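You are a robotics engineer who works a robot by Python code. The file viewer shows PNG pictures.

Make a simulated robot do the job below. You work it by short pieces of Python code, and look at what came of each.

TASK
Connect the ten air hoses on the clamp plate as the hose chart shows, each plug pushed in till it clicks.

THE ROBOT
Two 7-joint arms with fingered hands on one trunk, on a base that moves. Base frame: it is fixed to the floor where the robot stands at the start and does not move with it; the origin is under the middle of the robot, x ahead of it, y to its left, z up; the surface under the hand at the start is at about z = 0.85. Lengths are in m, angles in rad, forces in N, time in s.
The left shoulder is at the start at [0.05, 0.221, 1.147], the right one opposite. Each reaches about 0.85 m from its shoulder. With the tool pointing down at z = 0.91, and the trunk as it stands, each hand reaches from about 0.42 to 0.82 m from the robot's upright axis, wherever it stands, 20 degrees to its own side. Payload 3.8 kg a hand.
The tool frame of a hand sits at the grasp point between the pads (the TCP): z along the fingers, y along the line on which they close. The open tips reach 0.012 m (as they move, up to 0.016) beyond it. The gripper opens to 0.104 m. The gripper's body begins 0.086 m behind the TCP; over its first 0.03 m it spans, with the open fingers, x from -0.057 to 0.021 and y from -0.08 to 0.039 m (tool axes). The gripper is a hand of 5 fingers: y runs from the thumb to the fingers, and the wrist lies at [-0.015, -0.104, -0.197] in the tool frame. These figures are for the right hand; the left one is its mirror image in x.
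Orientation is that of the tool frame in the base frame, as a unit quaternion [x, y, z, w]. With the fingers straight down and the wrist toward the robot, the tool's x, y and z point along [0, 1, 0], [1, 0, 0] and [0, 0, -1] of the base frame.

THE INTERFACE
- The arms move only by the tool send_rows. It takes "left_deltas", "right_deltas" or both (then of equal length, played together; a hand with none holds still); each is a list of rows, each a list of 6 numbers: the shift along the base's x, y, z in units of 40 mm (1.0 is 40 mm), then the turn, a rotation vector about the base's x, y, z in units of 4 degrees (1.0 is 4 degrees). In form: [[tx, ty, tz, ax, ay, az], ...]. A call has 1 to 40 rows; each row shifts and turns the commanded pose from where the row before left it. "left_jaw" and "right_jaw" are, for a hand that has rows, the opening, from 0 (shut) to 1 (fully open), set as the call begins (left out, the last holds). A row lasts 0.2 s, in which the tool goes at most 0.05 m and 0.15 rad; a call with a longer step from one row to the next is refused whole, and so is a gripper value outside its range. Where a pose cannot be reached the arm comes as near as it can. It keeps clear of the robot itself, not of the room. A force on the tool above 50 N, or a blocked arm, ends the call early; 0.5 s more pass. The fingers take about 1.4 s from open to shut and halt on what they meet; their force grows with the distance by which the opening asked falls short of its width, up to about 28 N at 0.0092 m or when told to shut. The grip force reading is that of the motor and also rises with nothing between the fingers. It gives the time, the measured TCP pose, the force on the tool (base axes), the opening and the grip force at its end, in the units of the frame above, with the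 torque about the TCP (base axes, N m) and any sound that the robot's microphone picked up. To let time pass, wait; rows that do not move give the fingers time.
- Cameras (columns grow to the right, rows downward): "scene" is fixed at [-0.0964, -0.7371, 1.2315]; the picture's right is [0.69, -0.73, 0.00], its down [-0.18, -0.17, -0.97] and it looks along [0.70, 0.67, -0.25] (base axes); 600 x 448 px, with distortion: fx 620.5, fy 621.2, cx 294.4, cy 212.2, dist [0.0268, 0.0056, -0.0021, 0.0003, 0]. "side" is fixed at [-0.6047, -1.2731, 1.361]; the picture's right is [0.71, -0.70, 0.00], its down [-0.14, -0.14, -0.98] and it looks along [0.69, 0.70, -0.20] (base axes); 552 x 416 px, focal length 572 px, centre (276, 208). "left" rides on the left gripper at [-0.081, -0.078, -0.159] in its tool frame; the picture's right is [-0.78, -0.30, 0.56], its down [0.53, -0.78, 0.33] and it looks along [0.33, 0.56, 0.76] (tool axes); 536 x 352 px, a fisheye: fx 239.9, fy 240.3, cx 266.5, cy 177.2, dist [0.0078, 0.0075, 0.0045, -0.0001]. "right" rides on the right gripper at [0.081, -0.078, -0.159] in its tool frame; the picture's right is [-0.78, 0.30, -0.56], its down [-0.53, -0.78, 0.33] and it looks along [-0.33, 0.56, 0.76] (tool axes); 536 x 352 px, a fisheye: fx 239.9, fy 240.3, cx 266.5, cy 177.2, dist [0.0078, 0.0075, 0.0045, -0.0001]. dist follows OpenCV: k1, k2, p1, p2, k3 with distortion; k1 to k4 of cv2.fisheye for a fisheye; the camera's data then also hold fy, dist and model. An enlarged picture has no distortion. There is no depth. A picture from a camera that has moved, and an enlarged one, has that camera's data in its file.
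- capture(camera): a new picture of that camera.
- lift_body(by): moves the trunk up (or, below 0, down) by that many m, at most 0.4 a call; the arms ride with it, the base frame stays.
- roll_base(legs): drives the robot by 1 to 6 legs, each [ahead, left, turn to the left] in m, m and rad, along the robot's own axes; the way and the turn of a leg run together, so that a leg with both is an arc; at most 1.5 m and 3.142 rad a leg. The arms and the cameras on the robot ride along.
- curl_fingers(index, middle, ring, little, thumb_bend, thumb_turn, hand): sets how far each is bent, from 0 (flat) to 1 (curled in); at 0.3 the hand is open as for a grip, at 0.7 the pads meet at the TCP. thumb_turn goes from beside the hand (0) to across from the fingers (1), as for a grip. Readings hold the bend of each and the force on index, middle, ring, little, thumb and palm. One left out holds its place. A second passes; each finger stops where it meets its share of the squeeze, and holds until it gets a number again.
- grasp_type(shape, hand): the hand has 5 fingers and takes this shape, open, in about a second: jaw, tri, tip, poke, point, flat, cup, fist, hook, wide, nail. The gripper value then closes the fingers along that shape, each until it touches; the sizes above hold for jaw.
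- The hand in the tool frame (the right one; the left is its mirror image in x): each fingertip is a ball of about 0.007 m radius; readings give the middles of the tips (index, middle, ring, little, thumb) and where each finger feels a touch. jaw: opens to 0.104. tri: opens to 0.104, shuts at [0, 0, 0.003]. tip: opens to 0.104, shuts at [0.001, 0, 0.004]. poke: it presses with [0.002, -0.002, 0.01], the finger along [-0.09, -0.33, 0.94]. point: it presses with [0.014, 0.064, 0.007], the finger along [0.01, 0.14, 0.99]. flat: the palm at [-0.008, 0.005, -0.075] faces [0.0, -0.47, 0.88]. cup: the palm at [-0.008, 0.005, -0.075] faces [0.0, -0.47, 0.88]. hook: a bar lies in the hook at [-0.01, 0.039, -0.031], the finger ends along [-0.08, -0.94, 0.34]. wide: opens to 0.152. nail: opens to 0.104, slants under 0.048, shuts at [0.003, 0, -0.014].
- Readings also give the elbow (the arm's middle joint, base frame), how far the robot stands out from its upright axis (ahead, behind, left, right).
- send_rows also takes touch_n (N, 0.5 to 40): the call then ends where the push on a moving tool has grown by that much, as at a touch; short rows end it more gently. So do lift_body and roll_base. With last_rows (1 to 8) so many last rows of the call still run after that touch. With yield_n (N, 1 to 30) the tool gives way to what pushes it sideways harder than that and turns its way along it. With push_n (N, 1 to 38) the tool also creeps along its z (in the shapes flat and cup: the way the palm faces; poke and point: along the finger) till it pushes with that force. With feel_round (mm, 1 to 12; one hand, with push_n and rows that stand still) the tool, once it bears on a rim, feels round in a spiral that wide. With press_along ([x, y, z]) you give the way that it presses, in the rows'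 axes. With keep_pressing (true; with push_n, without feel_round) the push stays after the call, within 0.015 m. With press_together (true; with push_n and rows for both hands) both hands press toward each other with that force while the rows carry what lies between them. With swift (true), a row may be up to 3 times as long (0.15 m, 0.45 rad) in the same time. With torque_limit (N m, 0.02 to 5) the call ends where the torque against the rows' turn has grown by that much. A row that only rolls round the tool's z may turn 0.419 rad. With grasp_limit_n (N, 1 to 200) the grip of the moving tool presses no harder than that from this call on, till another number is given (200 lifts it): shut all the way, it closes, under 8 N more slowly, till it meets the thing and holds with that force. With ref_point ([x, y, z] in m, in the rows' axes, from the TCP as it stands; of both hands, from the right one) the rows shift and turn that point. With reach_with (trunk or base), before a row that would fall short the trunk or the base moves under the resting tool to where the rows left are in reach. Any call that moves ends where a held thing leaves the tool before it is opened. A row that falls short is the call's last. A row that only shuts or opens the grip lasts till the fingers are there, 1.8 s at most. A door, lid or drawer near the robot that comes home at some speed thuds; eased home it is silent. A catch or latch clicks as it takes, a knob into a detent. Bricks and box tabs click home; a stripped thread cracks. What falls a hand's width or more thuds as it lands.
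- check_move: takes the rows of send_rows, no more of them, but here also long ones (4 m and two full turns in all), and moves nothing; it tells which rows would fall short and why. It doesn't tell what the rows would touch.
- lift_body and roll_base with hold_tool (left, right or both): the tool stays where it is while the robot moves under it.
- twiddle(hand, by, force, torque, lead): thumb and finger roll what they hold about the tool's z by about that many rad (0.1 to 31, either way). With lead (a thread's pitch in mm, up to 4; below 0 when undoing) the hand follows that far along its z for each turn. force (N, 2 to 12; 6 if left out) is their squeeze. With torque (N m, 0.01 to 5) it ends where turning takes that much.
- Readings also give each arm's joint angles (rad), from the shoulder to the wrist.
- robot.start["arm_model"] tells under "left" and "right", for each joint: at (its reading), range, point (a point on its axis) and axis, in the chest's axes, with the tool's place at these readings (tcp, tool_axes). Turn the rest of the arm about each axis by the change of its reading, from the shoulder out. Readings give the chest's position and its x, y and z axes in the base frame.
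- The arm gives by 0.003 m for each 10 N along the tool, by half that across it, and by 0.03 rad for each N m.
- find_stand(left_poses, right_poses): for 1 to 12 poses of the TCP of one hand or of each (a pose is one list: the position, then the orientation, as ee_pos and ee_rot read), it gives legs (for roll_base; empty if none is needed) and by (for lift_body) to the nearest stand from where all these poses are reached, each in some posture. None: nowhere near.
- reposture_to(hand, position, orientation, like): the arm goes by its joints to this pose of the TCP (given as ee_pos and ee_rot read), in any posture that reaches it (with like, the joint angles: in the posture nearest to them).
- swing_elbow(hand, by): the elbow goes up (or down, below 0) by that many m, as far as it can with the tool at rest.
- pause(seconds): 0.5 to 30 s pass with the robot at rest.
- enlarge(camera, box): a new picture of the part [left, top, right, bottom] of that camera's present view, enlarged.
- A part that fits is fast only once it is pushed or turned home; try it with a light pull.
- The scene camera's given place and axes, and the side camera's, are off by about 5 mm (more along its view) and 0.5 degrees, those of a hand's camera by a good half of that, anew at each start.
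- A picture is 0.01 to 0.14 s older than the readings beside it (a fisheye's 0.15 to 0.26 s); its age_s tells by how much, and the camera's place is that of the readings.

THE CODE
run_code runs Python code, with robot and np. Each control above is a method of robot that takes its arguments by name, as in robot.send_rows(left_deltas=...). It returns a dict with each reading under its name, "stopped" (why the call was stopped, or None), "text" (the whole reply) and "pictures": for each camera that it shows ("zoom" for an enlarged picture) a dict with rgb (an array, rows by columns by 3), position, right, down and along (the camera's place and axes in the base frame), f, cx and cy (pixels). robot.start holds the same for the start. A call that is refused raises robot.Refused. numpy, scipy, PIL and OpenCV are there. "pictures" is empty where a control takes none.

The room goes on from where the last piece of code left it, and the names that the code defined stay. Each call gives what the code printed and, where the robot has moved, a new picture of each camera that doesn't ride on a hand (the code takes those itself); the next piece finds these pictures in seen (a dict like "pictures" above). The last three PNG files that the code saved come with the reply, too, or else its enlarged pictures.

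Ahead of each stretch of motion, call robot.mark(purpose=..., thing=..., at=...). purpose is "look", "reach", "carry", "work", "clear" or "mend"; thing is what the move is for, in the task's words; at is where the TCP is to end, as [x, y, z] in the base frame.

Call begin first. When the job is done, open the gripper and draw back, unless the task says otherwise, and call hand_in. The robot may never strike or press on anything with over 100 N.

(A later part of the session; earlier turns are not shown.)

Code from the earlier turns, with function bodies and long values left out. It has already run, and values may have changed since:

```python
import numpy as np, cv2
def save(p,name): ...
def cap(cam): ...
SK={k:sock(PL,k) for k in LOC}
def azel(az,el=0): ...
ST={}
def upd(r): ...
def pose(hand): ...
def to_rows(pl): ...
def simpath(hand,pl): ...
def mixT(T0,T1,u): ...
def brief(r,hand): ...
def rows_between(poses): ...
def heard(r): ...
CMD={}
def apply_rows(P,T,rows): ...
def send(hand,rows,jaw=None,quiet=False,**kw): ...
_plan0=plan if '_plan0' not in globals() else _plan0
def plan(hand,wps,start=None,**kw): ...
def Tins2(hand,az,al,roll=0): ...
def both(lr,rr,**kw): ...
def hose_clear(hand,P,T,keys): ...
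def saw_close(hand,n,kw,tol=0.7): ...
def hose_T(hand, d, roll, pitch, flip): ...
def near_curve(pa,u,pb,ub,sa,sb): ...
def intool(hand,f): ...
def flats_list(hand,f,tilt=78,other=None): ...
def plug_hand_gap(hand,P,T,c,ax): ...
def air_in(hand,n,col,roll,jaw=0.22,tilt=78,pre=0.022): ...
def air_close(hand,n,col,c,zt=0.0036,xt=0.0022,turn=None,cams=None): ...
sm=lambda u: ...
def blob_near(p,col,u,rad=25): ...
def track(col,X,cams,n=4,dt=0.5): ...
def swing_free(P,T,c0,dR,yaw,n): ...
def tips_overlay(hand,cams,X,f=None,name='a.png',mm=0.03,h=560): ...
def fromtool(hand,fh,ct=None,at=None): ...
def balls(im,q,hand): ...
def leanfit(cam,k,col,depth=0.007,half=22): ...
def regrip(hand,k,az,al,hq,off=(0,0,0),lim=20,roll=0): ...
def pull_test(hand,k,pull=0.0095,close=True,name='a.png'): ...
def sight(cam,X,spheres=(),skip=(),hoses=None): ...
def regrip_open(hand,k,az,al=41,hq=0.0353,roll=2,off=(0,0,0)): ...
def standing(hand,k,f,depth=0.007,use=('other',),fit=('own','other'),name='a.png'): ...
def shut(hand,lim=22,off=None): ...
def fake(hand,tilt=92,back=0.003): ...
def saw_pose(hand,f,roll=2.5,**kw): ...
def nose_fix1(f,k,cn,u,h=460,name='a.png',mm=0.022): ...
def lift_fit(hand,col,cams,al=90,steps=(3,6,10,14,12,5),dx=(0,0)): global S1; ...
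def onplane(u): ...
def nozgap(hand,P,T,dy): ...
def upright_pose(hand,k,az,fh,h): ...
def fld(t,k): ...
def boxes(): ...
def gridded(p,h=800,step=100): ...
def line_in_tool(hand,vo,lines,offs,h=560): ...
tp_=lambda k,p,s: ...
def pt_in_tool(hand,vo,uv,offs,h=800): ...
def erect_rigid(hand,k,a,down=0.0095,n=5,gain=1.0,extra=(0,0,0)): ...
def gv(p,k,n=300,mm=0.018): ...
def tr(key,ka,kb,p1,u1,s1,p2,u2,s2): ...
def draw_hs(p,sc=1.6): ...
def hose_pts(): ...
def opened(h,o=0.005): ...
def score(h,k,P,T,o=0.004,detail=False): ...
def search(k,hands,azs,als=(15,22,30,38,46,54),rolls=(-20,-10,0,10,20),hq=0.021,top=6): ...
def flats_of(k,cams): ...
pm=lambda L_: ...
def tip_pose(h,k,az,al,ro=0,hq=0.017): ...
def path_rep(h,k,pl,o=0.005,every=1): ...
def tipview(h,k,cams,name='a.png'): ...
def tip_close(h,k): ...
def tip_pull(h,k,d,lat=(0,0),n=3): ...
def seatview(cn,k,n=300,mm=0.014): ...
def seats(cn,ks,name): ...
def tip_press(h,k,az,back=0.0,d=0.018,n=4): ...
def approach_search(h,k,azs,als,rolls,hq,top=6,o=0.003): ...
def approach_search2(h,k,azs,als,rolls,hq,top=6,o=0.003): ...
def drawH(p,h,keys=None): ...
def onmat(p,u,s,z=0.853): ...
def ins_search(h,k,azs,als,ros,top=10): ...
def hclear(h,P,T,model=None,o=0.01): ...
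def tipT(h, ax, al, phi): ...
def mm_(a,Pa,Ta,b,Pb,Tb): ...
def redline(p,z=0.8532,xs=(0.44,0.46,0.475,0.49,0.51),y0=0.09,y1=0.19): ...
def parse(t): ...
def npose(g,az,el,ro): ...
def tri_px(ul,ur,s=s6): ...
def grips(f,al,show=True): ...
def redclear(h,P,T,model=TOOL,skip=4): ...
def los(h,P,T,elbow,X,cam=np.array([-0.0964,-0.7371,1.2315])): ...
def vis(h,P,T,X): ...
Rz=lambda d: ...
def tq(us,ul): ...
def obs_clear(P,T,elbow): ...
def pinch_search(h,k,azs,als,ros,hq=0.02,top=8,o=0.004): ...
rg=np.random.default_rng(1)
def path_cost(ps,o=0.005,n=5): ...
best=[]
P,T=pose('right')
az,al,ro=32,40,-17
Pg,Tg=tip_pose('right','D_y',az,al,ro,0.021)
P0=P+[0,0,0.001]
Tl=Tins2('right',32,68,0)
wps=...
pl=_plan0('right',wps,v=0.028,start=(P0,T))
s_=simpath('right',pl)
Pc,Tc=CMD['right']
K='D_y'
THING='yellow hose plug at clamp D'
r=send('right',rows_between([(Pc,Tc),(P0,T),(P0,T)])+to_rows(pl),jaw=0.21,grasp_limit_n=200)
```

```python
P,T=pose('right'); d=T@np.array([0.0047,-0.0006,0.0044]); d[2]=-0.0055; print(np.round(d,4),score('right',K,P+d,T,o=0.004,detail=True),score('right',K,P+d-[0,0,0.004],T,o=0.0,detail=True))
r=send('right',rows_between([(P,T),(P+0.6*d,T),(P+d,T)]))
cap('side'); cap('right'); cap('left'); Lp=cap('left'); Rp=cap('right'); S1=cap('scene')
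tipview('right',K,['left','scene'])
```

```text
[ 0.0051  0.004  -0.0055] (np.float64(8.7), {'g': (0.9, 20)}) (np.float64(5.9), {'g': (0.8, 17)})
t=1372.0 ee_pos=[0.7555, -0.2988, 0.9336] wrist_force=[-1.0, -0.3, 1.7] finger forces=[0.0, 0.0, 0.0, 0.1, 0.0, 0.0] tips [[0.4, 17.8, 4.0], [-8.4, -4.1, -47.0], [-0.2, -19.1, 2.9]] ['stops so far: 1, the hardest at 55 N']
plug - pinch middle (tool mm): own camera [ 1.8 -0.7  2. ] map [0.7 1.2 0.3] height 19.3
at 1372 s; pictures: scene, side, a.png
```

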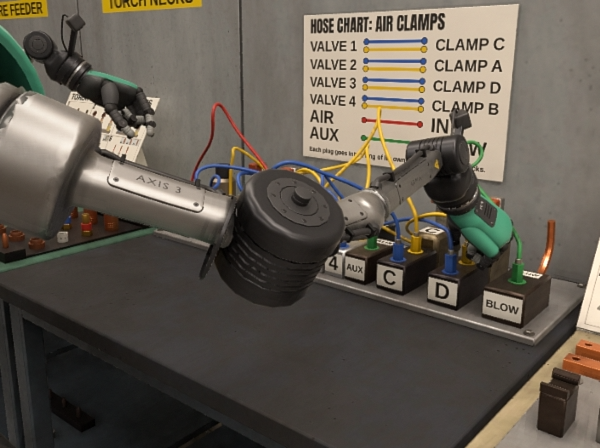

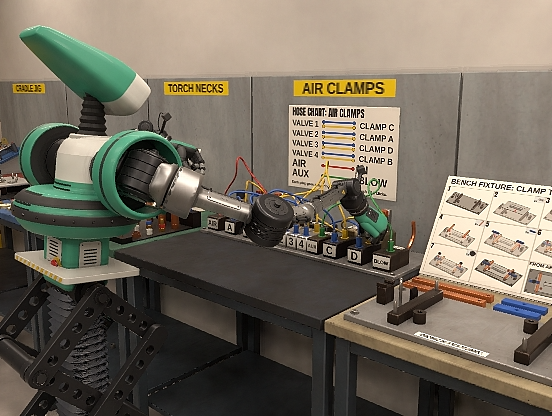

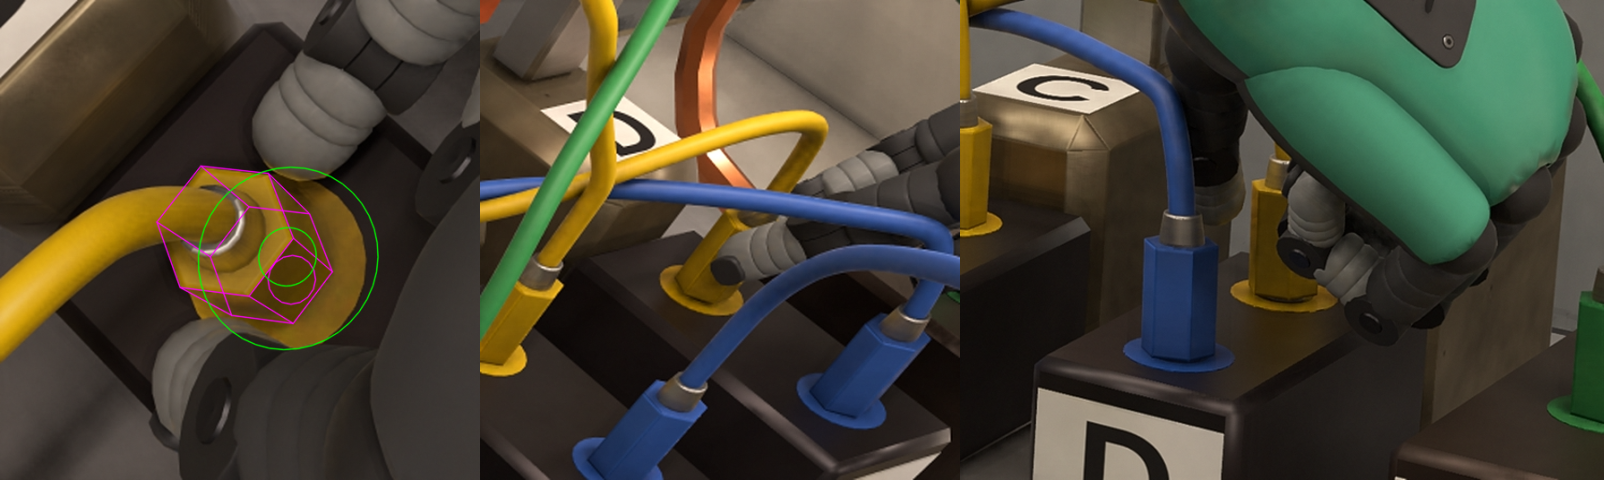

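```python
import inspect
print(K, THING)
print(pose('right'))
print(CMD)
```

```text
D_y yellow hose plug at clamp D
(array([ 0.7555, -0.2988,  0.9336]), array([[ 0.74543518,  0.50938948,  0.42994041],
       [ 0.24391965, -0.80871262,  0.53524491],
       [ 0.62034636, -0.29411947, -0.72709293]]))
{'left': (array([0.5393, 0.2507, 1.0881]), array([[ 2.71986401e-03,  9.99990000e-01,  3.54982251e-03],
       [ 7.87488626e-01,  4.59977001e-05, -6.16329184e-01],
       [-6.16323184e-01,  4.47177641e-03, -7.87480626e-01]])), 'right': (array([ 0.75668965, -0.29971327,  0.9353    ]), array([[ 0.74543518,  0.50938948,  0.42994041],
       [ 0.24391965, -0.80871262,  0.53524491],
       [ 0.62034636, -0.29411947, -0.72709293]]))}
at 1372 s; pictures: none, as the robot has not moved
```

```python
S1=cap('scene'); b4=seatview('scene','D_y')
r=tip_close('right',K)
print(r['text'][:1500])
```

```text
t=1373.7 ee_pos=[0.7556, -0.2987, 0.9341] wrist_force=[-0.1, 0.3, 2.9] finger forces=[18.7, 0.0, 0.0, 0.0, 18.1, 0.0] tips [[4.0, 11.7, 4.4], [-8.0, -3.2, -54.4], [-1.4, -11.7, 2.2]] ['stops so far: 1, the hardest at 55 N']
[[0.0015, 0.0075, 0.0042], None, None, None, [0.0003, -0.007, 0.0019]] [-1.49, -0.17, 0.9]
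t: 1373.7
left_ee_pos: [0.539, 0.2503, 1.0888]
left_ee_rot: [0.67, 0.667, -0.23, 0.23]
left_wrist_force: [0.6, -0.3, -0.2]
left_mean force: [0.14, -0.05, -0.05]
left_ft_torque: [0.02, 0.02, -0.02]
left_finger_gap: 0.0252
left_grip_force: 0.0
left_shape: tip
left_bend: [0.59, 0.93, 0.95, 0.96, 0.59, 1.0]
left_finger forces: [0.1, 0.1, 0.0, 0.0, 0.1, 0.1]
left_fingertips: [[-0.0001, 0.0188, 0.0044], [0.0078, -0.0038, -0.048], [0.025, -0.0063, -0.0545], [0.0367, -0.0084, -0.0618], [0.0, -0.0198, 0.0017]]
left_joint angles: [0.703, 0.962, -0.154, 1.934, 1.379, -1.318, 0.737]
left_elbow: [0.1777, 0.4858, 1.0527]
right_ee_pos: [0.7556, -0.2987, 0.9341]
right_ee_rot: [0.906, 0.207, 0.292, -0.227]
right_wrist_force: [-0.1, 0.3, 2.9]
right_mean force: [-1.49, -0.17, 0.9]
right_ft_torque: [-0.06, -0.07, -0.09]
right_finger_gap: 0.0106
right_grip_force: 23.8
right_shape: tip
right_bend: [0.67, 0.98, 1.0, 1.0, 0.67, 1.0]
right_finger forces: [18.7, 0.0, 0.0, 0.0, 18.1, 0.0]
right_fingertips: [[0.004, 0.0117, 0.0044], [-0.008, -0.0032, -0.0544], [-0.0255, -0.0075, -0.0622], [-0.0366, -0.0077, -0.0683], [-0.0014, -0.0117, 0.0022]]
right_touch: [[0.0015, 0.0075, 0.0042], -, -, -, [0.0003, -0.007, 0.0019]]
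right_joint angles: [1.134, 0.67, -0.771, 1.07, 0.777, -1.031, 1.581]
right_elbow: [0.2809, -0.3571, 1.0679]
right joints allow a turn about the tool's z of: [0.698, -0.698]
trunk travel left (down, up): [-0.253, 0.204]
robot x, y, heading: [0.0202, 0.0261, 0.001]
stands out: [0.757, 0.341
at 1374 s; pictures: scene, side, 4923_zoom.png
```

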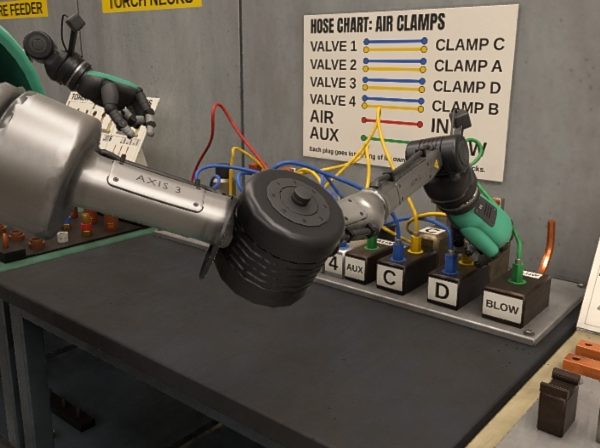

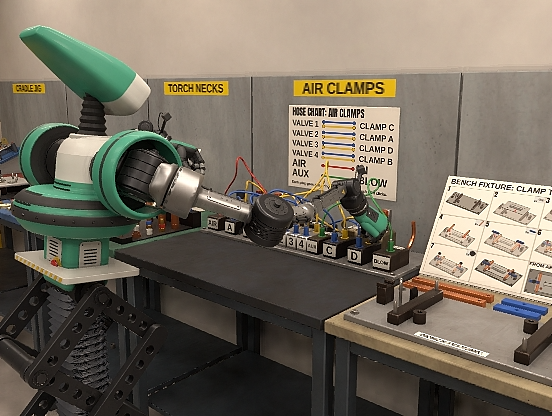

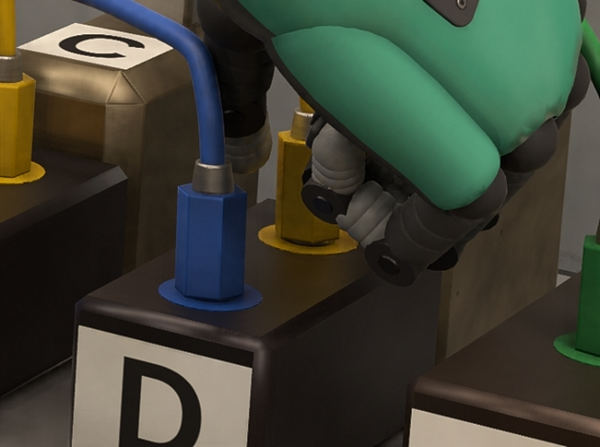

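```python
r=send('right',[[0,0,-0.015/4/0.04,0,0,0]]*4); heard(r) if callable(heard) else None
print([l for l in r['text'].split('\n') if 'sound' in l or 'stopp' in l or 'mean force' in l])
S1=cap('scene'); af=seatview('scene','D_y'); save(np.hstack([b4,af]),'dy.png')
```

```text
t=1374.8 ee_pos=[0.7549, -0.2996, 0.9337] wrist_force=[0.2, -1.3, 19.4] finger forces=[29.8, 0.0, 0.1, 0.0, 28.0, 0.0] tips [[1.8, 11.3, 3.1], [-7.5, -1.9, -59.5], [-3.3, -12.0, 1.7]] ['stops so far: 1, the hardest at 55 N']
[]
at 1375 s; pictures: scene, side, dy.png
```

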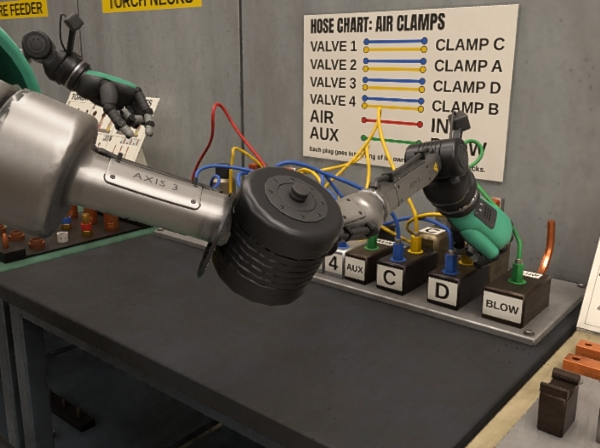

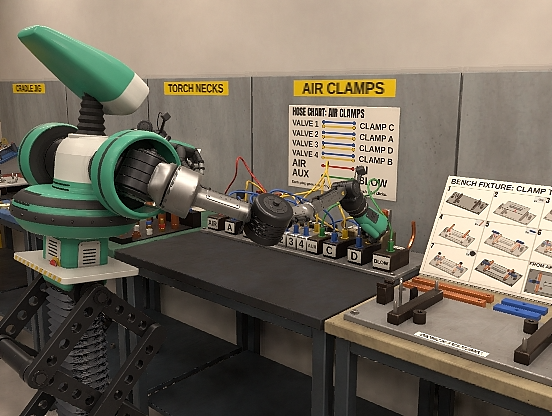

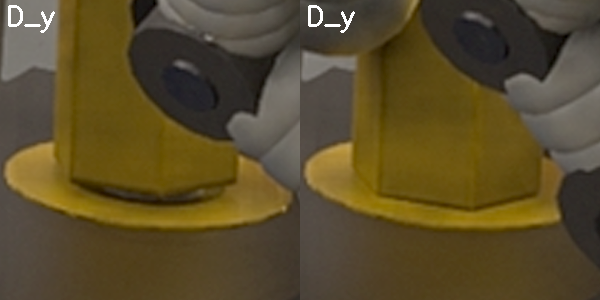

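```python
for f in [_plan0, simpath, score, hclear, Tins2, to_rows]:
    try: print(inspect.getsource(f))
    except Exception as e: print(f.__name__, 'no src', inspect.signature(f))
print(CMD['right'][0], pose('right')[0])
Pg,Tg=tip_pose('right','D_y',32,40,-17,0.021); print(Pg)
```

```text
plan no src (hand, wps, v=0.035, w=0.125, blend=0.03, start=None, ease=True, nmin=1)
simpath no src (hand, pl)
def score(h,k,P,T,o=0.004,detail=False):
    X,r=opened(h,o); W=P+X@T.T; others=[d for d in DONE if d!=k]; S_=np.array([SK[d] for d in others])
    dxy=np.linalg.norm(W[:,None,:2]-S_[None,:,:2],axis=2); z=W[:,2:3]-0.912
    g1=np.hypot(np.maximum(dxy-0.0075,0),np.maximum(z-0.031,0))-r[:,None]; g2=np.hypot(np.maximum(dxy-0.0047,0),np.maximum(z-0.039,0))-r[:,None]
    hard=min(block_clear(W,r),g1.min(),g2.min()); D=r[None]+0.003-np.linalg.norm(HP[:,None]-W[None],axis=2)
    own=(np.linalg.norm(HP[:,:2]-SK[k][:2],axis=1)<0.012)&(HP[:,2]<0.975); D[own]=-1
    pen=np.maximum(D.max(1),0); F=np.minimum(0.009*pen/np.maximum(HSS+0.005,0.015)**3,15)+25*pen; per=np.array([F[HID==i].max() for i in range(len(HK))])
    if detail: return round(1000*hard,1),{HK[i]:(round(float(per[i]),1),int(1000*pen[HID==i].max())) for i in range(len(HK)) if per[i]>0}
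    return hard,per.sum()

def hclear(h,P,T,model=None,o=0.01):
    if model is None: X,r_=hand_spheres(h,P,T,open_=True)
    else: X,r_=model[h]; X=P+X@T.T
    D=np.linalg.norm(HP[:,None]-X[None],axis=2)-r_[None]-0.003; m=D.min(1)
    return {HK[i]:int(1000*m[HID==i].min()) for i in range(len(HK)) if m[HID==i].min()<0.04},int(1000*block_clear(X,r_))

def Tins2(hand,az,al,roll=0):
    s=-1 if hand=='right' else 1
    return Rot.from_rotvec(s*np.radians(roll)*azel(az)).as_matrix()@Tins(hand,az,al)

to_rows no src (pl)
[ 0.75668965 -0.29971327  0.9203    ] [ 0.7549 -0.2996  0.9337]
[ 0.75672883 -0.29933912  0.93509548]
at 1375 s; pictures: none, as the robot has not moved
```

```python
robot.mark(purpose='clear',thing=THING,at=[0.56,-0.30,0.98])
r=send('right',[[0,0,0.0125/2/0.04,0,0,0]]*2)
r=send('right',[[0,0,0.001/0.04,0,0,0],[0,0,0.001/0.04,0,0,0],[0]*6],jaw=0.21)
print(CMD['right'][0],pose('right')[0])
S1=cap('scene'); af=seatview('scene','D_y'); save(np.hstack([b4,af]),'dy.png')
wps=[(Pg+[-.022,-.019,.017],Tins2('right',23,37,-12)),(Pg+[-.072,-.048,.022],Tins2('right',29,46,-19)),(np.array([0.635,-0.335,0.95]),Tins2('right',30,55,-12)),(np.array([0.56,-0.31,0.98]),Tins2('right',55,62,0))]
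pl=plan('right',wps)
print(type(pl),len(pl))
try:
    print(simpath('right',pl))
except Exception as e: print('err',e)
```

```text
t=1375.7 ee_pos=[0.7552, -0.2988, 0.9349] wrist_force=[2.4, -1.9, 4.2] finger forces=[28.5, 0.0, 0.1, 0.0, 25.3, 0.0] tips [[1.8, 11.3, 3.1], [-7.5, -1.9, -59.5], [-3.4, -10.7, 1.9]] ['stops so far: 1, the hardest at 55 N']
t=1376.8 ee_pos=[0.7555, -0.2992, 0.9338] wrist_force=[-0.7, -0.6, 0.6] finger forces=[0.0, 0.0, 0.1, 0.0, 0.1, 0.0] tips [[0.6, 20.0, 3.3], [-9.3, -4.2, -49.0], [1.6, -20.6, 3.0]] ['stops so far: 1, the hardest at 55 N']
[ 0.75668965 -0.29971327  0.9348    ] [ 0.7555 -0.2992  0.9338]
<class 'tuple'> 2
[(array([ 1.14369054,  0.69065648, -0.80850926,  1.09985934,  0.75827704,
       -1.0475327 ,  1.63497511]), np.float64(1.0587115029151777e-06), np.float64(7.6644353406819e-06), array([[ 0.06114552, -0.1264049 ,  1.17683486],
       [ 0.06131112, -0.1954049 ,  1.17683486],
       [ 0.11952152, -0.25114597,  1.14220966],
       [ 0.27731435, -0.36444474,  1.07214904],
       [ 0.38639153, -0.36670091,  1.07165549],
       [ 0.60219022, -0.31981489,  1.10279805],
       [ 0.63767664, -0.32494099,  1.06116817]])), (array([ 1.1291049 ,  0.73621729, -0.81751611,  1.19445578,  0.69666414,
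       -1.10812973,  1.73484074]), np.float64(1.2484529130326378e-05), np.float64(4.92129595970525e-05), array([[ 0.06114552, -0.1264049 ,  1.17683486],
       [ 0.06131112, -0.1954049 ,  1.17683486],
       [ 0.11679054, -0.25417414,  1.14273729],
       [ 0.26900569, -0.37502953,  1.07296448],
       [ 0.37804148, -0.37230298,  1.07560038],
       [ 0.59050769, -0.31468986,  1.11132444],
       [ 0.62555424, -0.32336297,  1.06991029]])), (array([ 1.06725134,  0.83271558, -0.78665033,  1.32789136,  0.71003609,
       -1.1234778 ,  1.80213333]), np.float64(1.3602890552944655e-05), np.float64(4.500387370950988e-05), array([[ 0.06114552, -0.1264049 ,  1.17683486],
       [ 0.06131112, -0.1954049 ,  1.17683486],
       [ 0.10970457, -0.26017995,  1.1428241 ],
       [ 0.24716981, -0.39692333,  1.07177182],
       [ 0.35600758, -0.39147674,  1.07705144],
       [ 0.56607996, -0.32749998,  1.11596193],
       [ 0.60163688, -0.33657148,  1.07507148]])), (array([ 0.94312179,  0.97069584, -0.72278631,  1.47712382,  0.79292765,
       -1.03563246,  1.84222385]), np.float64(6.339526791174777e-05), np.float64(0.0002072554986545231), array([[ 0.06114552, -0.1264049 ,  1.17683486],
       [ 0.06131112, -0.1954049 ,  1.17683486],
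       [ 0.0981213 , -0.2677094 ,  1.14349439],
       [ 0.21078934, -0.42503521,  1.07139283],
       [ 0.31965343, -0.41921778,  1.07563184],
       [ 0.52990652, -0.35295118,  1.10939331],
       [ 0.56776697, -0.35873631,  1.07000133]])), (array([ 0.78412379,  1.1134132 , -0.67509905,  1.65162721,  0.77405964,
       -0.89894666,  1.9720067 ]), np.float64(0.00011851663192668333), np.float64(0.0003822830289672277), array([[ 0.06114552, -0.1264049 ,  1.17683486],
       [ 0.06131112, -0.1954049 ,  1.17683486],
       [ 0.0856551 , -0.27404922,  1.14655281],
       [ 0.17081496, -0.44903235,  1.07746516],
       [ 0.27935246, -0.43812027,  1.07552646],
       [ 0.48756903, -0.36008074,  1.09265003],
       [ 0.52882049, -0.36453349,  1.05663478]])), (array([ 0.63420211,  1.23558683, -0.64153966,  1.80206217,  0.65614994,
       -0.7619358 ,  2.1400236 ]), np.float64(0.0001288254139045897), np.float64(0.0005393166938679777), array([[ 0.06114552, -0.1264049 ,  1.17683486],
       [ 0.06131112, -0.1954049 ,  1.17683486],
       [ 0.07592706, -0.27820674,  1.15183867],
       [ 0.13891997, -0.46521968,  1.09098958],
       [ 0.24610103, -0.44800931,  1.08006906],
       [ 0.449421  , -0.35648282,  1.07543972],
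       [ 0.4940142 , -0.36031338,  1.04357468]])), (array([ 0.52432018,  1.34833603, -0.61604929,  1.88766864,  0.5886    ,
       -0.61133371,  2.22608162]), np.float64(5.68511899923269e-05), np.float64(0.0005091713860418205), array([[ 0.06114552, -0.1264049 ,  1.17683486],
       [ 0.06131112, -0.1954049 ,  1.17683486],
       [ 0.06928104, -0.28094324,  1.1591079 ],
       [ 0.1167226 , -0.47638816,  1.11225546],
       [ 0.22245254, -0.45777765,  1.0928118 ],
       [ 0.4224386 , -0.36247546,  1.06711166],
       [ 0.46934464, -0.36334496,  1.03851666]])), (array([ 0.44369887,  1.45978741, -0.60376218,  1.93508504,  0.54490024,
       -0.44158989,  2.27642433]), np.float64(2.693097794225829e-05), np.float64(0.0005791102490236852), array([[ 0.06114552, -0.1264049 ,  1.17683486],
       [ 0.06131112, -0.1954049 ,  1.17683486],
       [ 0.06467721, -0.28257574,  1.16764469],
       [ 0.10106011, -0.48373945,  1.1384228 ],
       [ 0.20528326, -0.46697415,  1.11086073],
       [ 0.40274999, -0.37440054,  1.06423159],
       [ 0.45106296, -0.37085913,  1.03831012]])), (array([ 0.37029626,  1.56915284, -0.60132696,  1.96893973,  0.38044097,
       -0.27120906,  2.44053581]), np.float64(4.80125585020926e-05), np.float64(0.00042915760663927034), array([[ 0.06114552, -0.1264049 ,  1.17683486],
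       [ 0.06131112, -0.1954049 ,  1.17683486],
       [ 0.06153339, -0.28312283,  1.17668901],
       [ 0.08999729, -0.48739948,  1.16643464],
       [ 0.19201427, -0.47363522,  1.13029225],
       [ 0.38548199, -0.38649668,  1.06163241],
       [ 0.4345961 , -0.37839543,  1.03837764]])), (array([ 0.4304695 ,  1.63440352, -0.70581098,  1.98609805,  0.06956906,
       -0.16561356,  2.73528979]), np.float64(6.25210455394425e-05), np.float64(0.0005623064994067375), array([[ 0.06114552, -0.1264049 ,  1.17683486],
       [ 0.06131112, -0.1954049 ,  1.17683486],
       [ 0.05974059, -0.28294969,  1.18211885],
       [ 0.08354914, -0.48807372,  1.18333085],
       [ 0.18390929, -0.47704087,  1.14198725],
       [ 0.37450704, -0.39519333,  1.06007014],
       [ 0.42381029, -0.38373872,  1.03870202]])), (array([ 0.52248987,  1.64881289, -0.80738065,  1.99134638, -0.09796582,
       -0.13293017,  2.88544552]), np.float64(3.619002629266677e-05), np.float64(0.0003498038754012271), array([[ 0.06114552, -0.1264049 ,  1.17683486],
       [ 0.06131112, -0.1954049 ,  1.17683486],
       [ 0.05875708, -0.28286261,  1.18308796],
       [ 0.08015071, -0.48823059,  1.18632515],
       [ 0.18018492, -0.47827347,  1.14393189],
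       [ 0.37055857, -0.39850765,  1.05947955],
       [ 0.4198548 , -0.38575785,  1.03884121]]))]
at 1377 s; pictures: scene, side, dy.png
```

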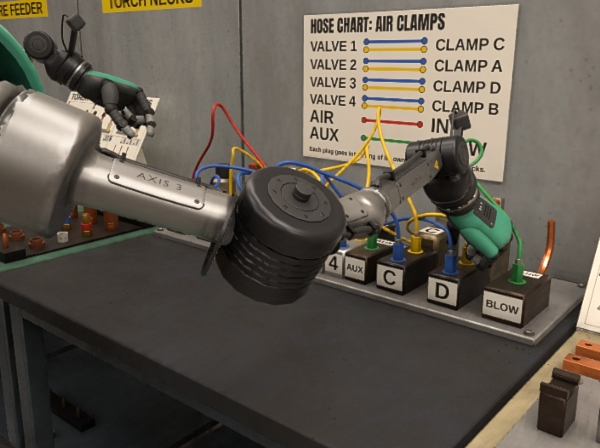

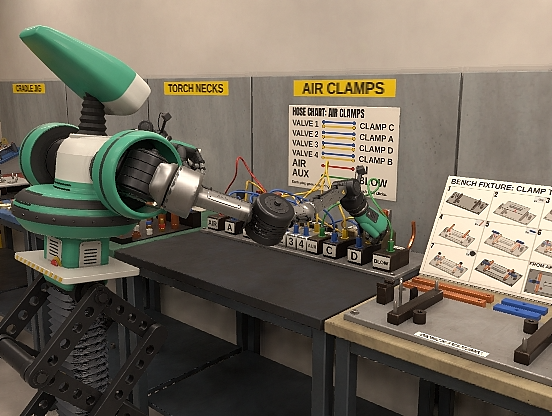

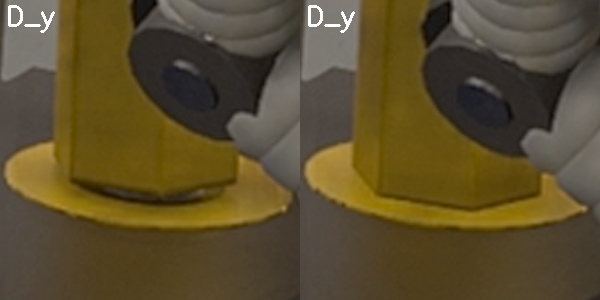

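```python
pl=plan('right',wps[:3],v=0.025,w=0.1)
rows=to_rows(pl); print(len(rows))
print(robot.check_move(right_deltas=rows)['text'][:400])
r=send('right',rows,touch_n=10)
print(r['stopped'])
```

```text
9
every row is in reach
right fingertips at the last pose, as now bent (base frame): [[0.648, -0.349, 0.943], [0.597, -0.357, 0.97], [0.582, -0.361, 0.962], [0.57, -0.365, 0.957], [0.628, -0.315, 0.953]]
t=1383.1 ee_pos=[0.6348, -0.3365, 0.9505] wrist_force=[1.1, 1.0, -0.3] finger forces=[0.0, 0.0, 0.0, 0.0, 0.0, 0.0] tips [[0.7, 18.1, 3.4], [-7.6, -3.4, -46.8], [0.0, -18.3, 3.4]] ['stops so far: 1, the hardest at 55 N']
None
at 1383 s; pictures: scene, side
```

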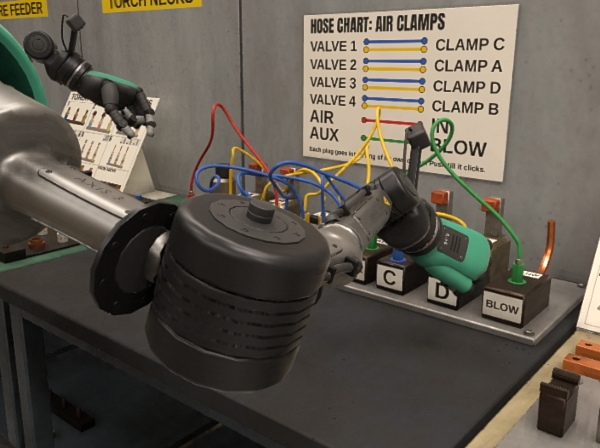

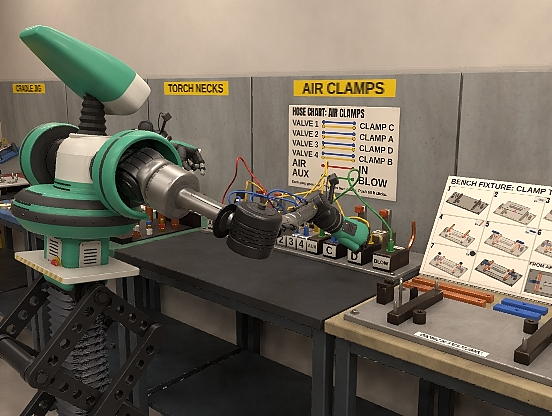

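```python
cap('right'); Rp=cap('right'); cap('left'); Lp=cap('left'); S1=cap('scene'); D1=cap('side')
print(list(SK.keys()))
save(np.vstack([Rp['rgb'],Lp['rgb']]),'hands.png')
ks=['AIR_r','IN_r','A_b','A_y','B_b','B_y','1_b','1_y','2_b','2_y','3_b','3_y','4_b','4_y','AUX_g','BLOW_g','C_b','C_y','D_b','D_y','D_y','D_y','D_y','D_y']
seats('right',ks,'seatsR.png')
seats('left',ks,'seatsL.png')
```

```text
['AIR_r', 'IN_r', 'AUX_g', 'BLOW_g', 'A_b', 'A_y', 'B_b', 'B_y', '1_b', '1_y', '2_b', '2_y', '3_b', '3_y', '4_b', '4_y', 'C_b', 'C_y', 'D_b', 'D_y']
at 1383 s; pictures: hands.png, seatsR.png, seatsL.png
```

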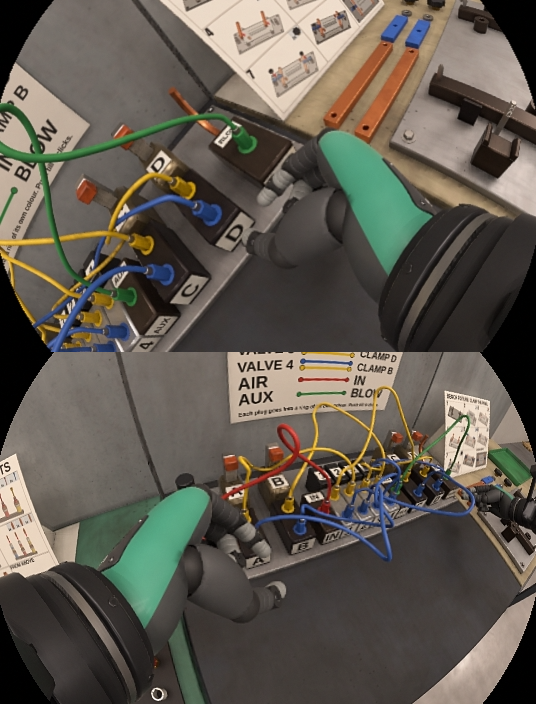

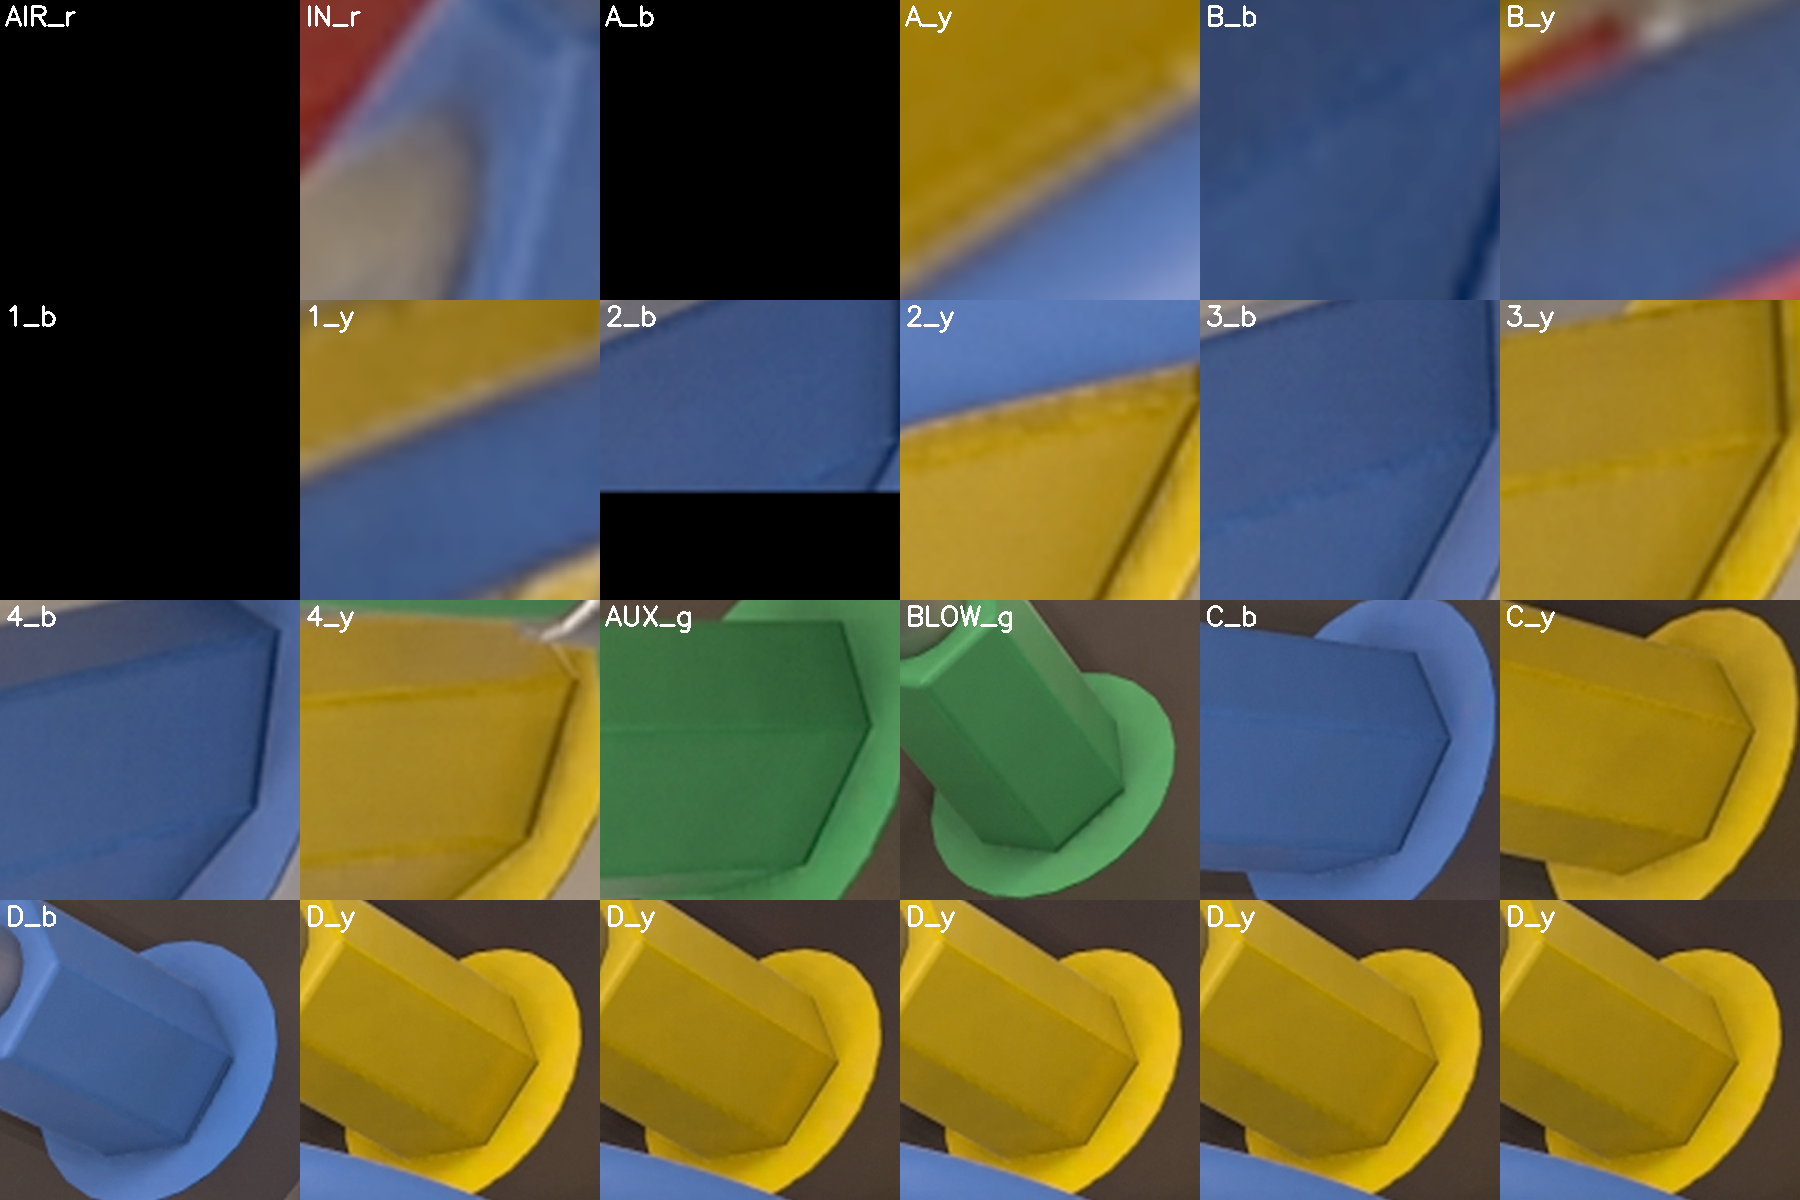

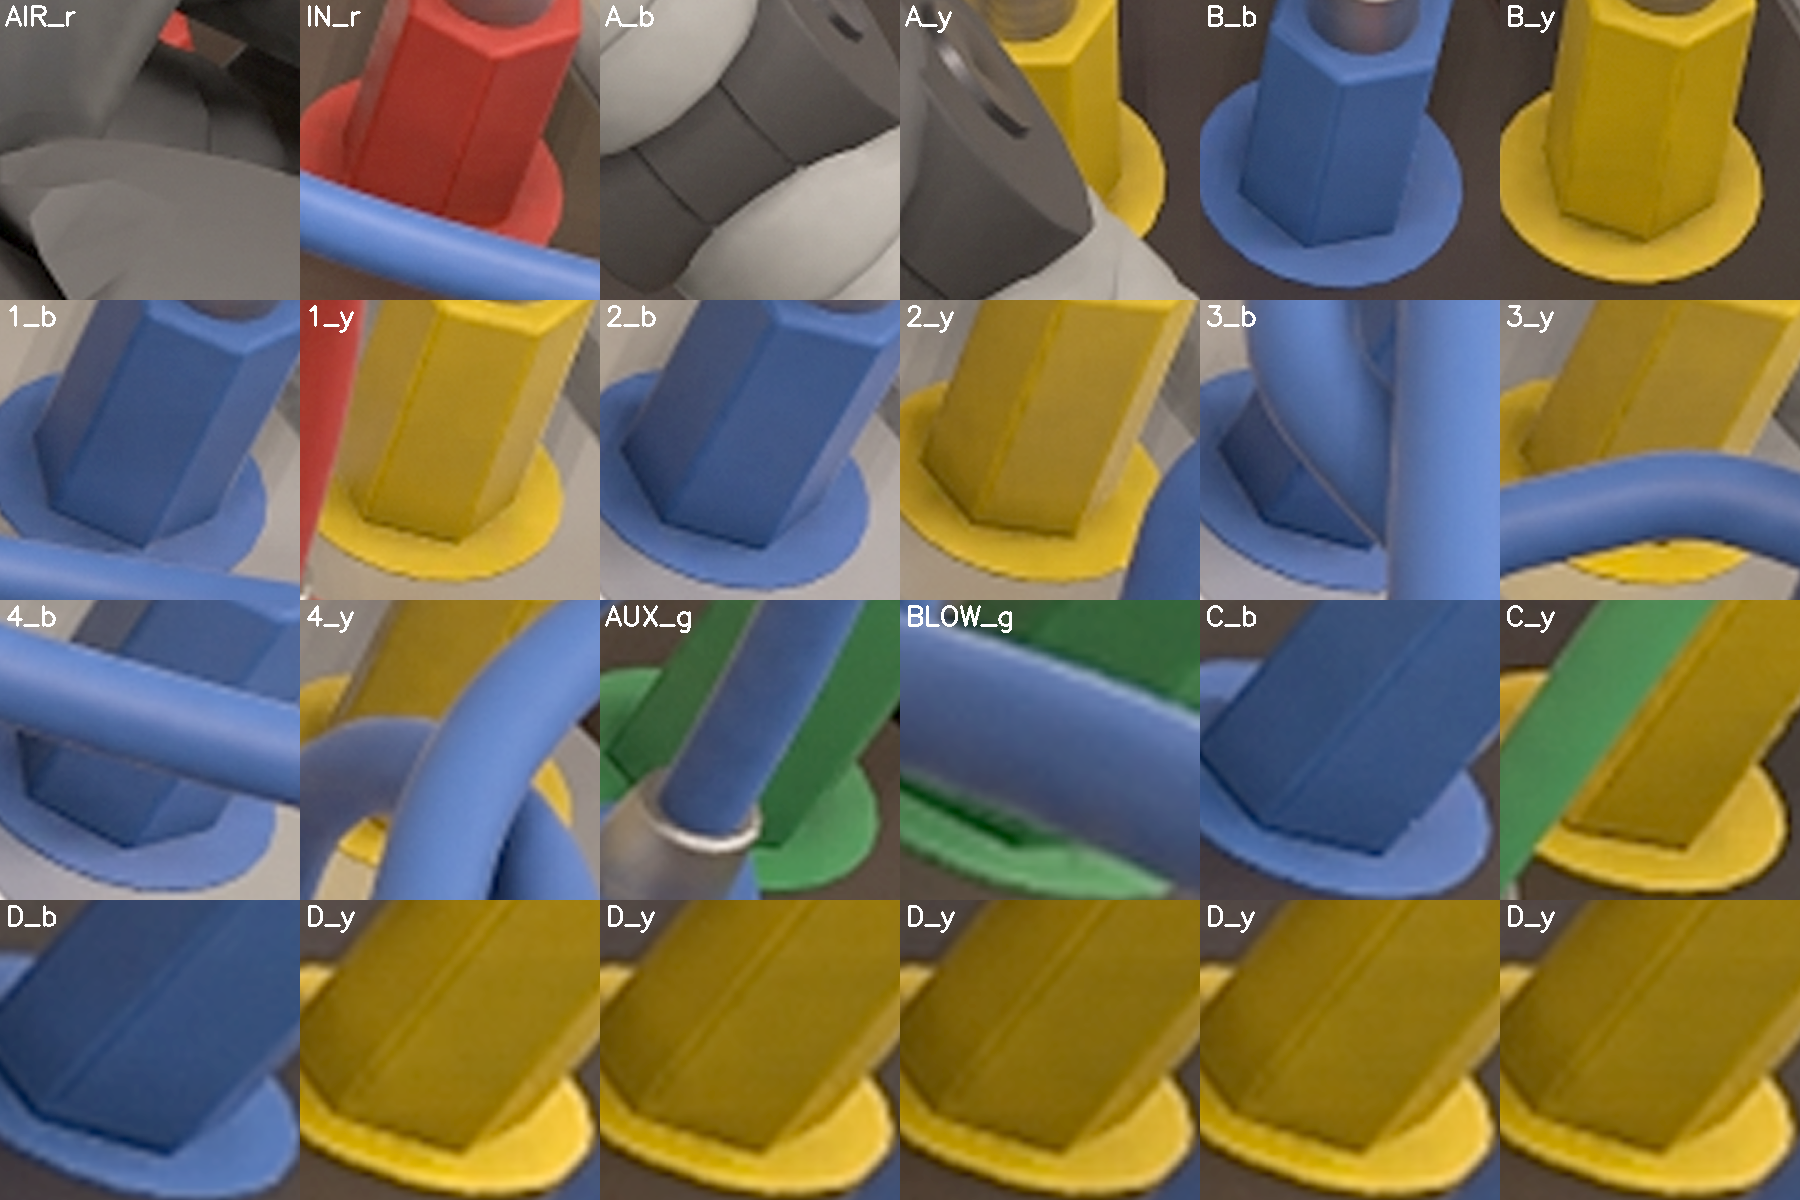

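```python
cam=np.array(S1['position'])
def segd(a,b,c,d):
    s=np.linspace(0,1,60)[:,None]; A=a+(b-a)*s; B=c+(d-c)*s[::4]
    return np.linalg.norm(A[:,None]-B[None],axis=2).min()
def occl(J,P):
    pts=list(J[2:])+[P]; rad=[0.065,0.065,0.045,0.04,0.045]
    out=[]
    for k in SK:
        m=min(segd(cam,SK[k],pts[i],pts[i+1])-rad[i] for i in range(5))
        if m<0: out.append(k)
    return out
res=[]
for P in [(0.54,-0.25,1.09),(0.54,-0.30,1.12),(0.52,-0.28,1.18),(0.55,-0.3,0.97),(0.5,-0.2,1.12),(0.56,-0.28,1.2),(0.55,-0.25,1.15)]:
    for az,al in [(0,45),(0,60),(20,55),(30,65),(45,65),(65,65),(10,75)]:
        T=Tins2('right',az,al,0); P_=np.array(P)
        pl=plan('right',[(np.array([0.58,-0.335,0.99]),Tins2('right',30+(az-30)*0.4,55+(al-55)*0.4,-7)),(P_,T)])
        sp=simpath('right',pl); q,e1,e2,J=sp[-1]
        oc=occl(J,P_)
        res.append((len(oc),P,az,al,round(max(s[1] for s in sp),4),np.round(J[3],2),np.round(q,2),oc))
res.sort(key=lambda x:x[0])
for x in res[:14]: print(x)
```

```text
(0, (0.54, -0.25, 1.09), 45, 65, np.float64(0.0001), array([ 0.07, -0.48,  1.23]), array([ 0.52,  1.78, -0.54,  2.35,  0.35, -0.57,  2.74]), [])
(0, (0.54, -0.25, 1.09), 65, 65, np.float64(0.0), array([ 0.07, -0.47,  1.27]), array([ 0.28,  1.92, -0.4 ,  2.13,  0.96,  0.03,  2.09]), [])
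(0, (0.54, -0.3, 1.12), 30, 65, np.float64(0.0002), array([ 0.06, -0.48,  1.25]), array([ 0.55,  1.85, -0.48,  2.38,  0.45, -0.82,  2.82]), [])
(0, (0.54, -0.3, 1.12), 45, 65, np.float64(0.0001), array([ 0.04, -0.47,  1.27]), array([ 0.59,  1.97, -0.6 ,  2.27,  0.46, -0.35,  2.75]), [])
(0, (0.54, -0.3, 1.12), 65, 65, np.float64(0.0002), array([ 0.08, -0.43,  1.35]), array([ 0.16,  2.25, -0.44,  2.02,  1.1 ,  0.36,  2.17]), [])
(0, (0.52, -0.28, 1.18), 0, 45, np.float64(0.0001), array([ 0.21, -0.45,  1.22]), array([ 1.94,  1.13, -1.41,  2.2 ,  0.88, -2.01,  2.59]), [])
(0, (0.52, -0.28, 1.18), 30, 65, np.float64(0.0002), array([ 0.04, -0.47,  1.27]), array([ 0.63,  1.93, -0.34,  2.44,  0.73, -0.88,  2.71]), [])
(0, (0.52, -0.28, 1.18), 45, 65, np.float64(0.0002), array([ 0.01, -0.45,  1.32]), array([ 0.62,  2.15, -0.46,  2.34,  0.77, -0.34,  2.65]), [])
(0, (0.52, -0.28, 1.18), 65, 65, np.float64(0.0), array([ 0.05, -0.39,  1.4 ]), array([ 0.27,  2.46, -0.46,  2.1 ,  1.12,  0.42,  2.33]), [])
(0, (0.5, -0.2, 1.12), 0, 45, np.float64(0.0001), array([ 0.25, -0.41,  1.26]), array([ 2.12,  0.91, -1.77,  2.28,  1.01, -2.01,  3.  ]), [])
(0, (0.5, -0.2, 1.12), 0, 60, np.float64(0.0073), array([ 0.23, -0.43,  1.2 ]), array([ 1.82,  1.04, -1.59,  2.43,  0.59, -2.01,  3.  ]), [])
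(0, (0.5, -0.2, 1.12), 45, 65, np.float64(0.0054), array([ 0.06, -0.48,  1.24]), array([ 0.56,  1.81, -0.43,  2.51,  0.51, -0.73,  2.7 ]), [])
(0, (0.5, -0.2, 1.12), 65, 65, np.float64(0.0002), array([ 0.05, -0.47,  1.27]), array([ 0.55,  1.95, -0.52,  2.35,  0.72, -0.15,  2.4 ]), [])
(0, (0.56, -0.28, 1.2), 0, 45, np.float64(0.0001), array([ 0.24, -0.43,  1.21]), array([ 1.84,  1.02, -1.28,  2.02,  0.79, -2.01,  2.47]), [])
at 1383 s; pictures: none, as the robot has not moved
```

```python
Pf=np.array([0.53,-0.29,1.10]); Tf=Tins2('right',45,65,0)
pl=plan('right',[(np.array([0.575,-0.345,0.985]),Tins2('right',35,59,-8)),(Pf,Tf)])
rows=to_rows(pl); print(len(rows))
for P_,T_ in zip(*pl): print(np.round(P_,3),hclear('right',P_,T_))
print(robot.check_move(right_deltas=rows)['text'][:300])
sp=simpath('right',pl); print(occl(sp[-1][3],Pf), np.round(sp[-1][0],2))
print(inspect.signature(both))
```

```text
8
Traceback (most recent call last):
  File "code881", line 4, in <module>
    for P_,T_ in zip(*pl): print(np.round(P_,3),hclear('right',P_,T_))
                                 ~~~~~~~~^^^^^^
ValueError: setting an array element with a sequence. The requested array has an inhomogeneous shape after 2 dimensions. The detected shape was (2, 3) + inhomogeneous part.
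at 1383 s; pictures: none, as the robot has not moved
```

```python
P_,T_=pose('right')
for rw in rows:
    P_,T_=apply_rows(P_,T_,[rw]); print(np.round(P_,3),hclear('right',P_,T_))
print(robot.check_move(right_deltas=rows)['text'][:300])
sp=simpath('right',pl); print(occl(sp[-1][3],Pf), np.round(sp[-1][0],2))
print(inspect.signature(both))
```

```text
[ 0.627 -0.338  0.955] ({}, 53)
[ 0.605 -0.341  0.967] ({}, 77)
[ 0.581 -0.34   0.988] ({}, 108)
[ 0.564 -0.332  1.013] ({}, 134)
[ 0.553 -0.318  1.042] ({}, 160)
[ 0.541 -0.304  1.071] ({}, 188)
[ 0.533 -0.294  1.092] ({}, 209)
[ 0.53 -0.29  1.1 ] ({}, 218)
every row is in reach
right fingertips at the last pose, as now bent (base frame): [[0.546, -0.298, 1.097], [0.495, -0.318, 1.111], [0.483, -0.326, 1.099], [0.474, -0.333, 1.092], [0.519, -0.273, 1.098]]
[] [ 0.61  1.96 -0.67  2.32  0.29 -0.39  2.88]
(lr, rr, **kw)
at 1383 s; pictures: scene, side
```

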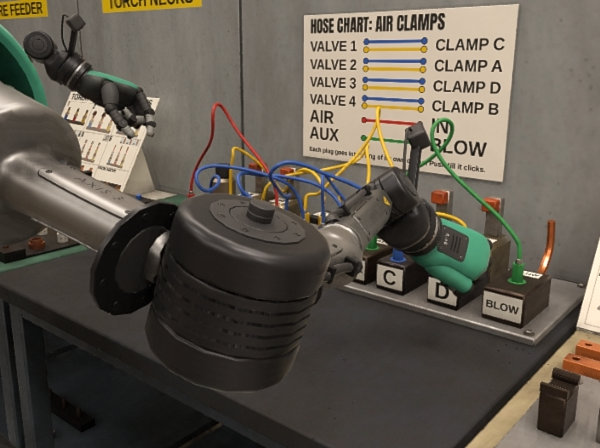

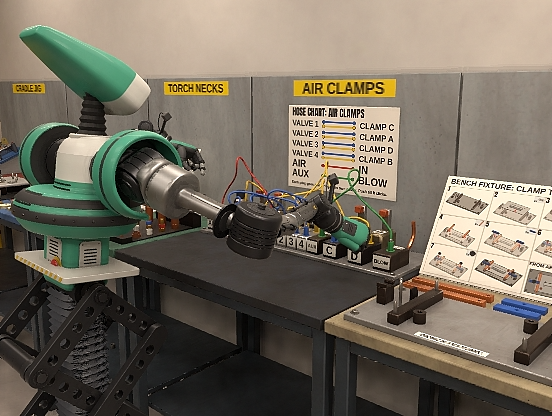

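```python
robot.mark(purpose='clear',thing='air hoses on the clamp plate',at=list(map(float,Pf)))
r=upd(robot.send_rows(right_deltas=rows,left_deltas=[[0]*6]*len(rows),right_jaw=1.0,left_jaw=1.0)); CMD['right']=pose('right'); CMD['left']=pose('left')
brief(r,'right'); brief(r,'left'); print(r['stopped'], r['left_finger_gap'], r['right_finger_gap'])
S1=cap('scene'); seats('scene',ks,'seatsS.png')
```

```text
t=1385.2 ee_pos=[0.5307, -0.2881, 1.1001] wrist_force=[-1.0, -0.5, -0.3] finger forces=[0.0, 0.0, 0.0, 0.0, 0.0, 0.1] tips [[0.2, 58.2, 1.6], [-9.5, -3.9, -46.5], [0.4, -58.7, 2.3]] ['stops so far: 1, the hardest at 55 N']
t=1385.2 ee_pos=[0.5393, 0.2506, 1.0893] wrist_force=[-0.1, -0.5, 0.4] finger forces=[0.0, 0.0, 0.1, 0.1, 0.0, 0.0] tips [[-0.1, 58.5, 2.2], [7.8, -3.8, -48.0], [0.4, -59.2, 2.0]] ['stops so far: 1, the hardest at 55 N']
None 0.0921 0.0986
at 1387 s; pictures: scene, side, seatsS.png
```

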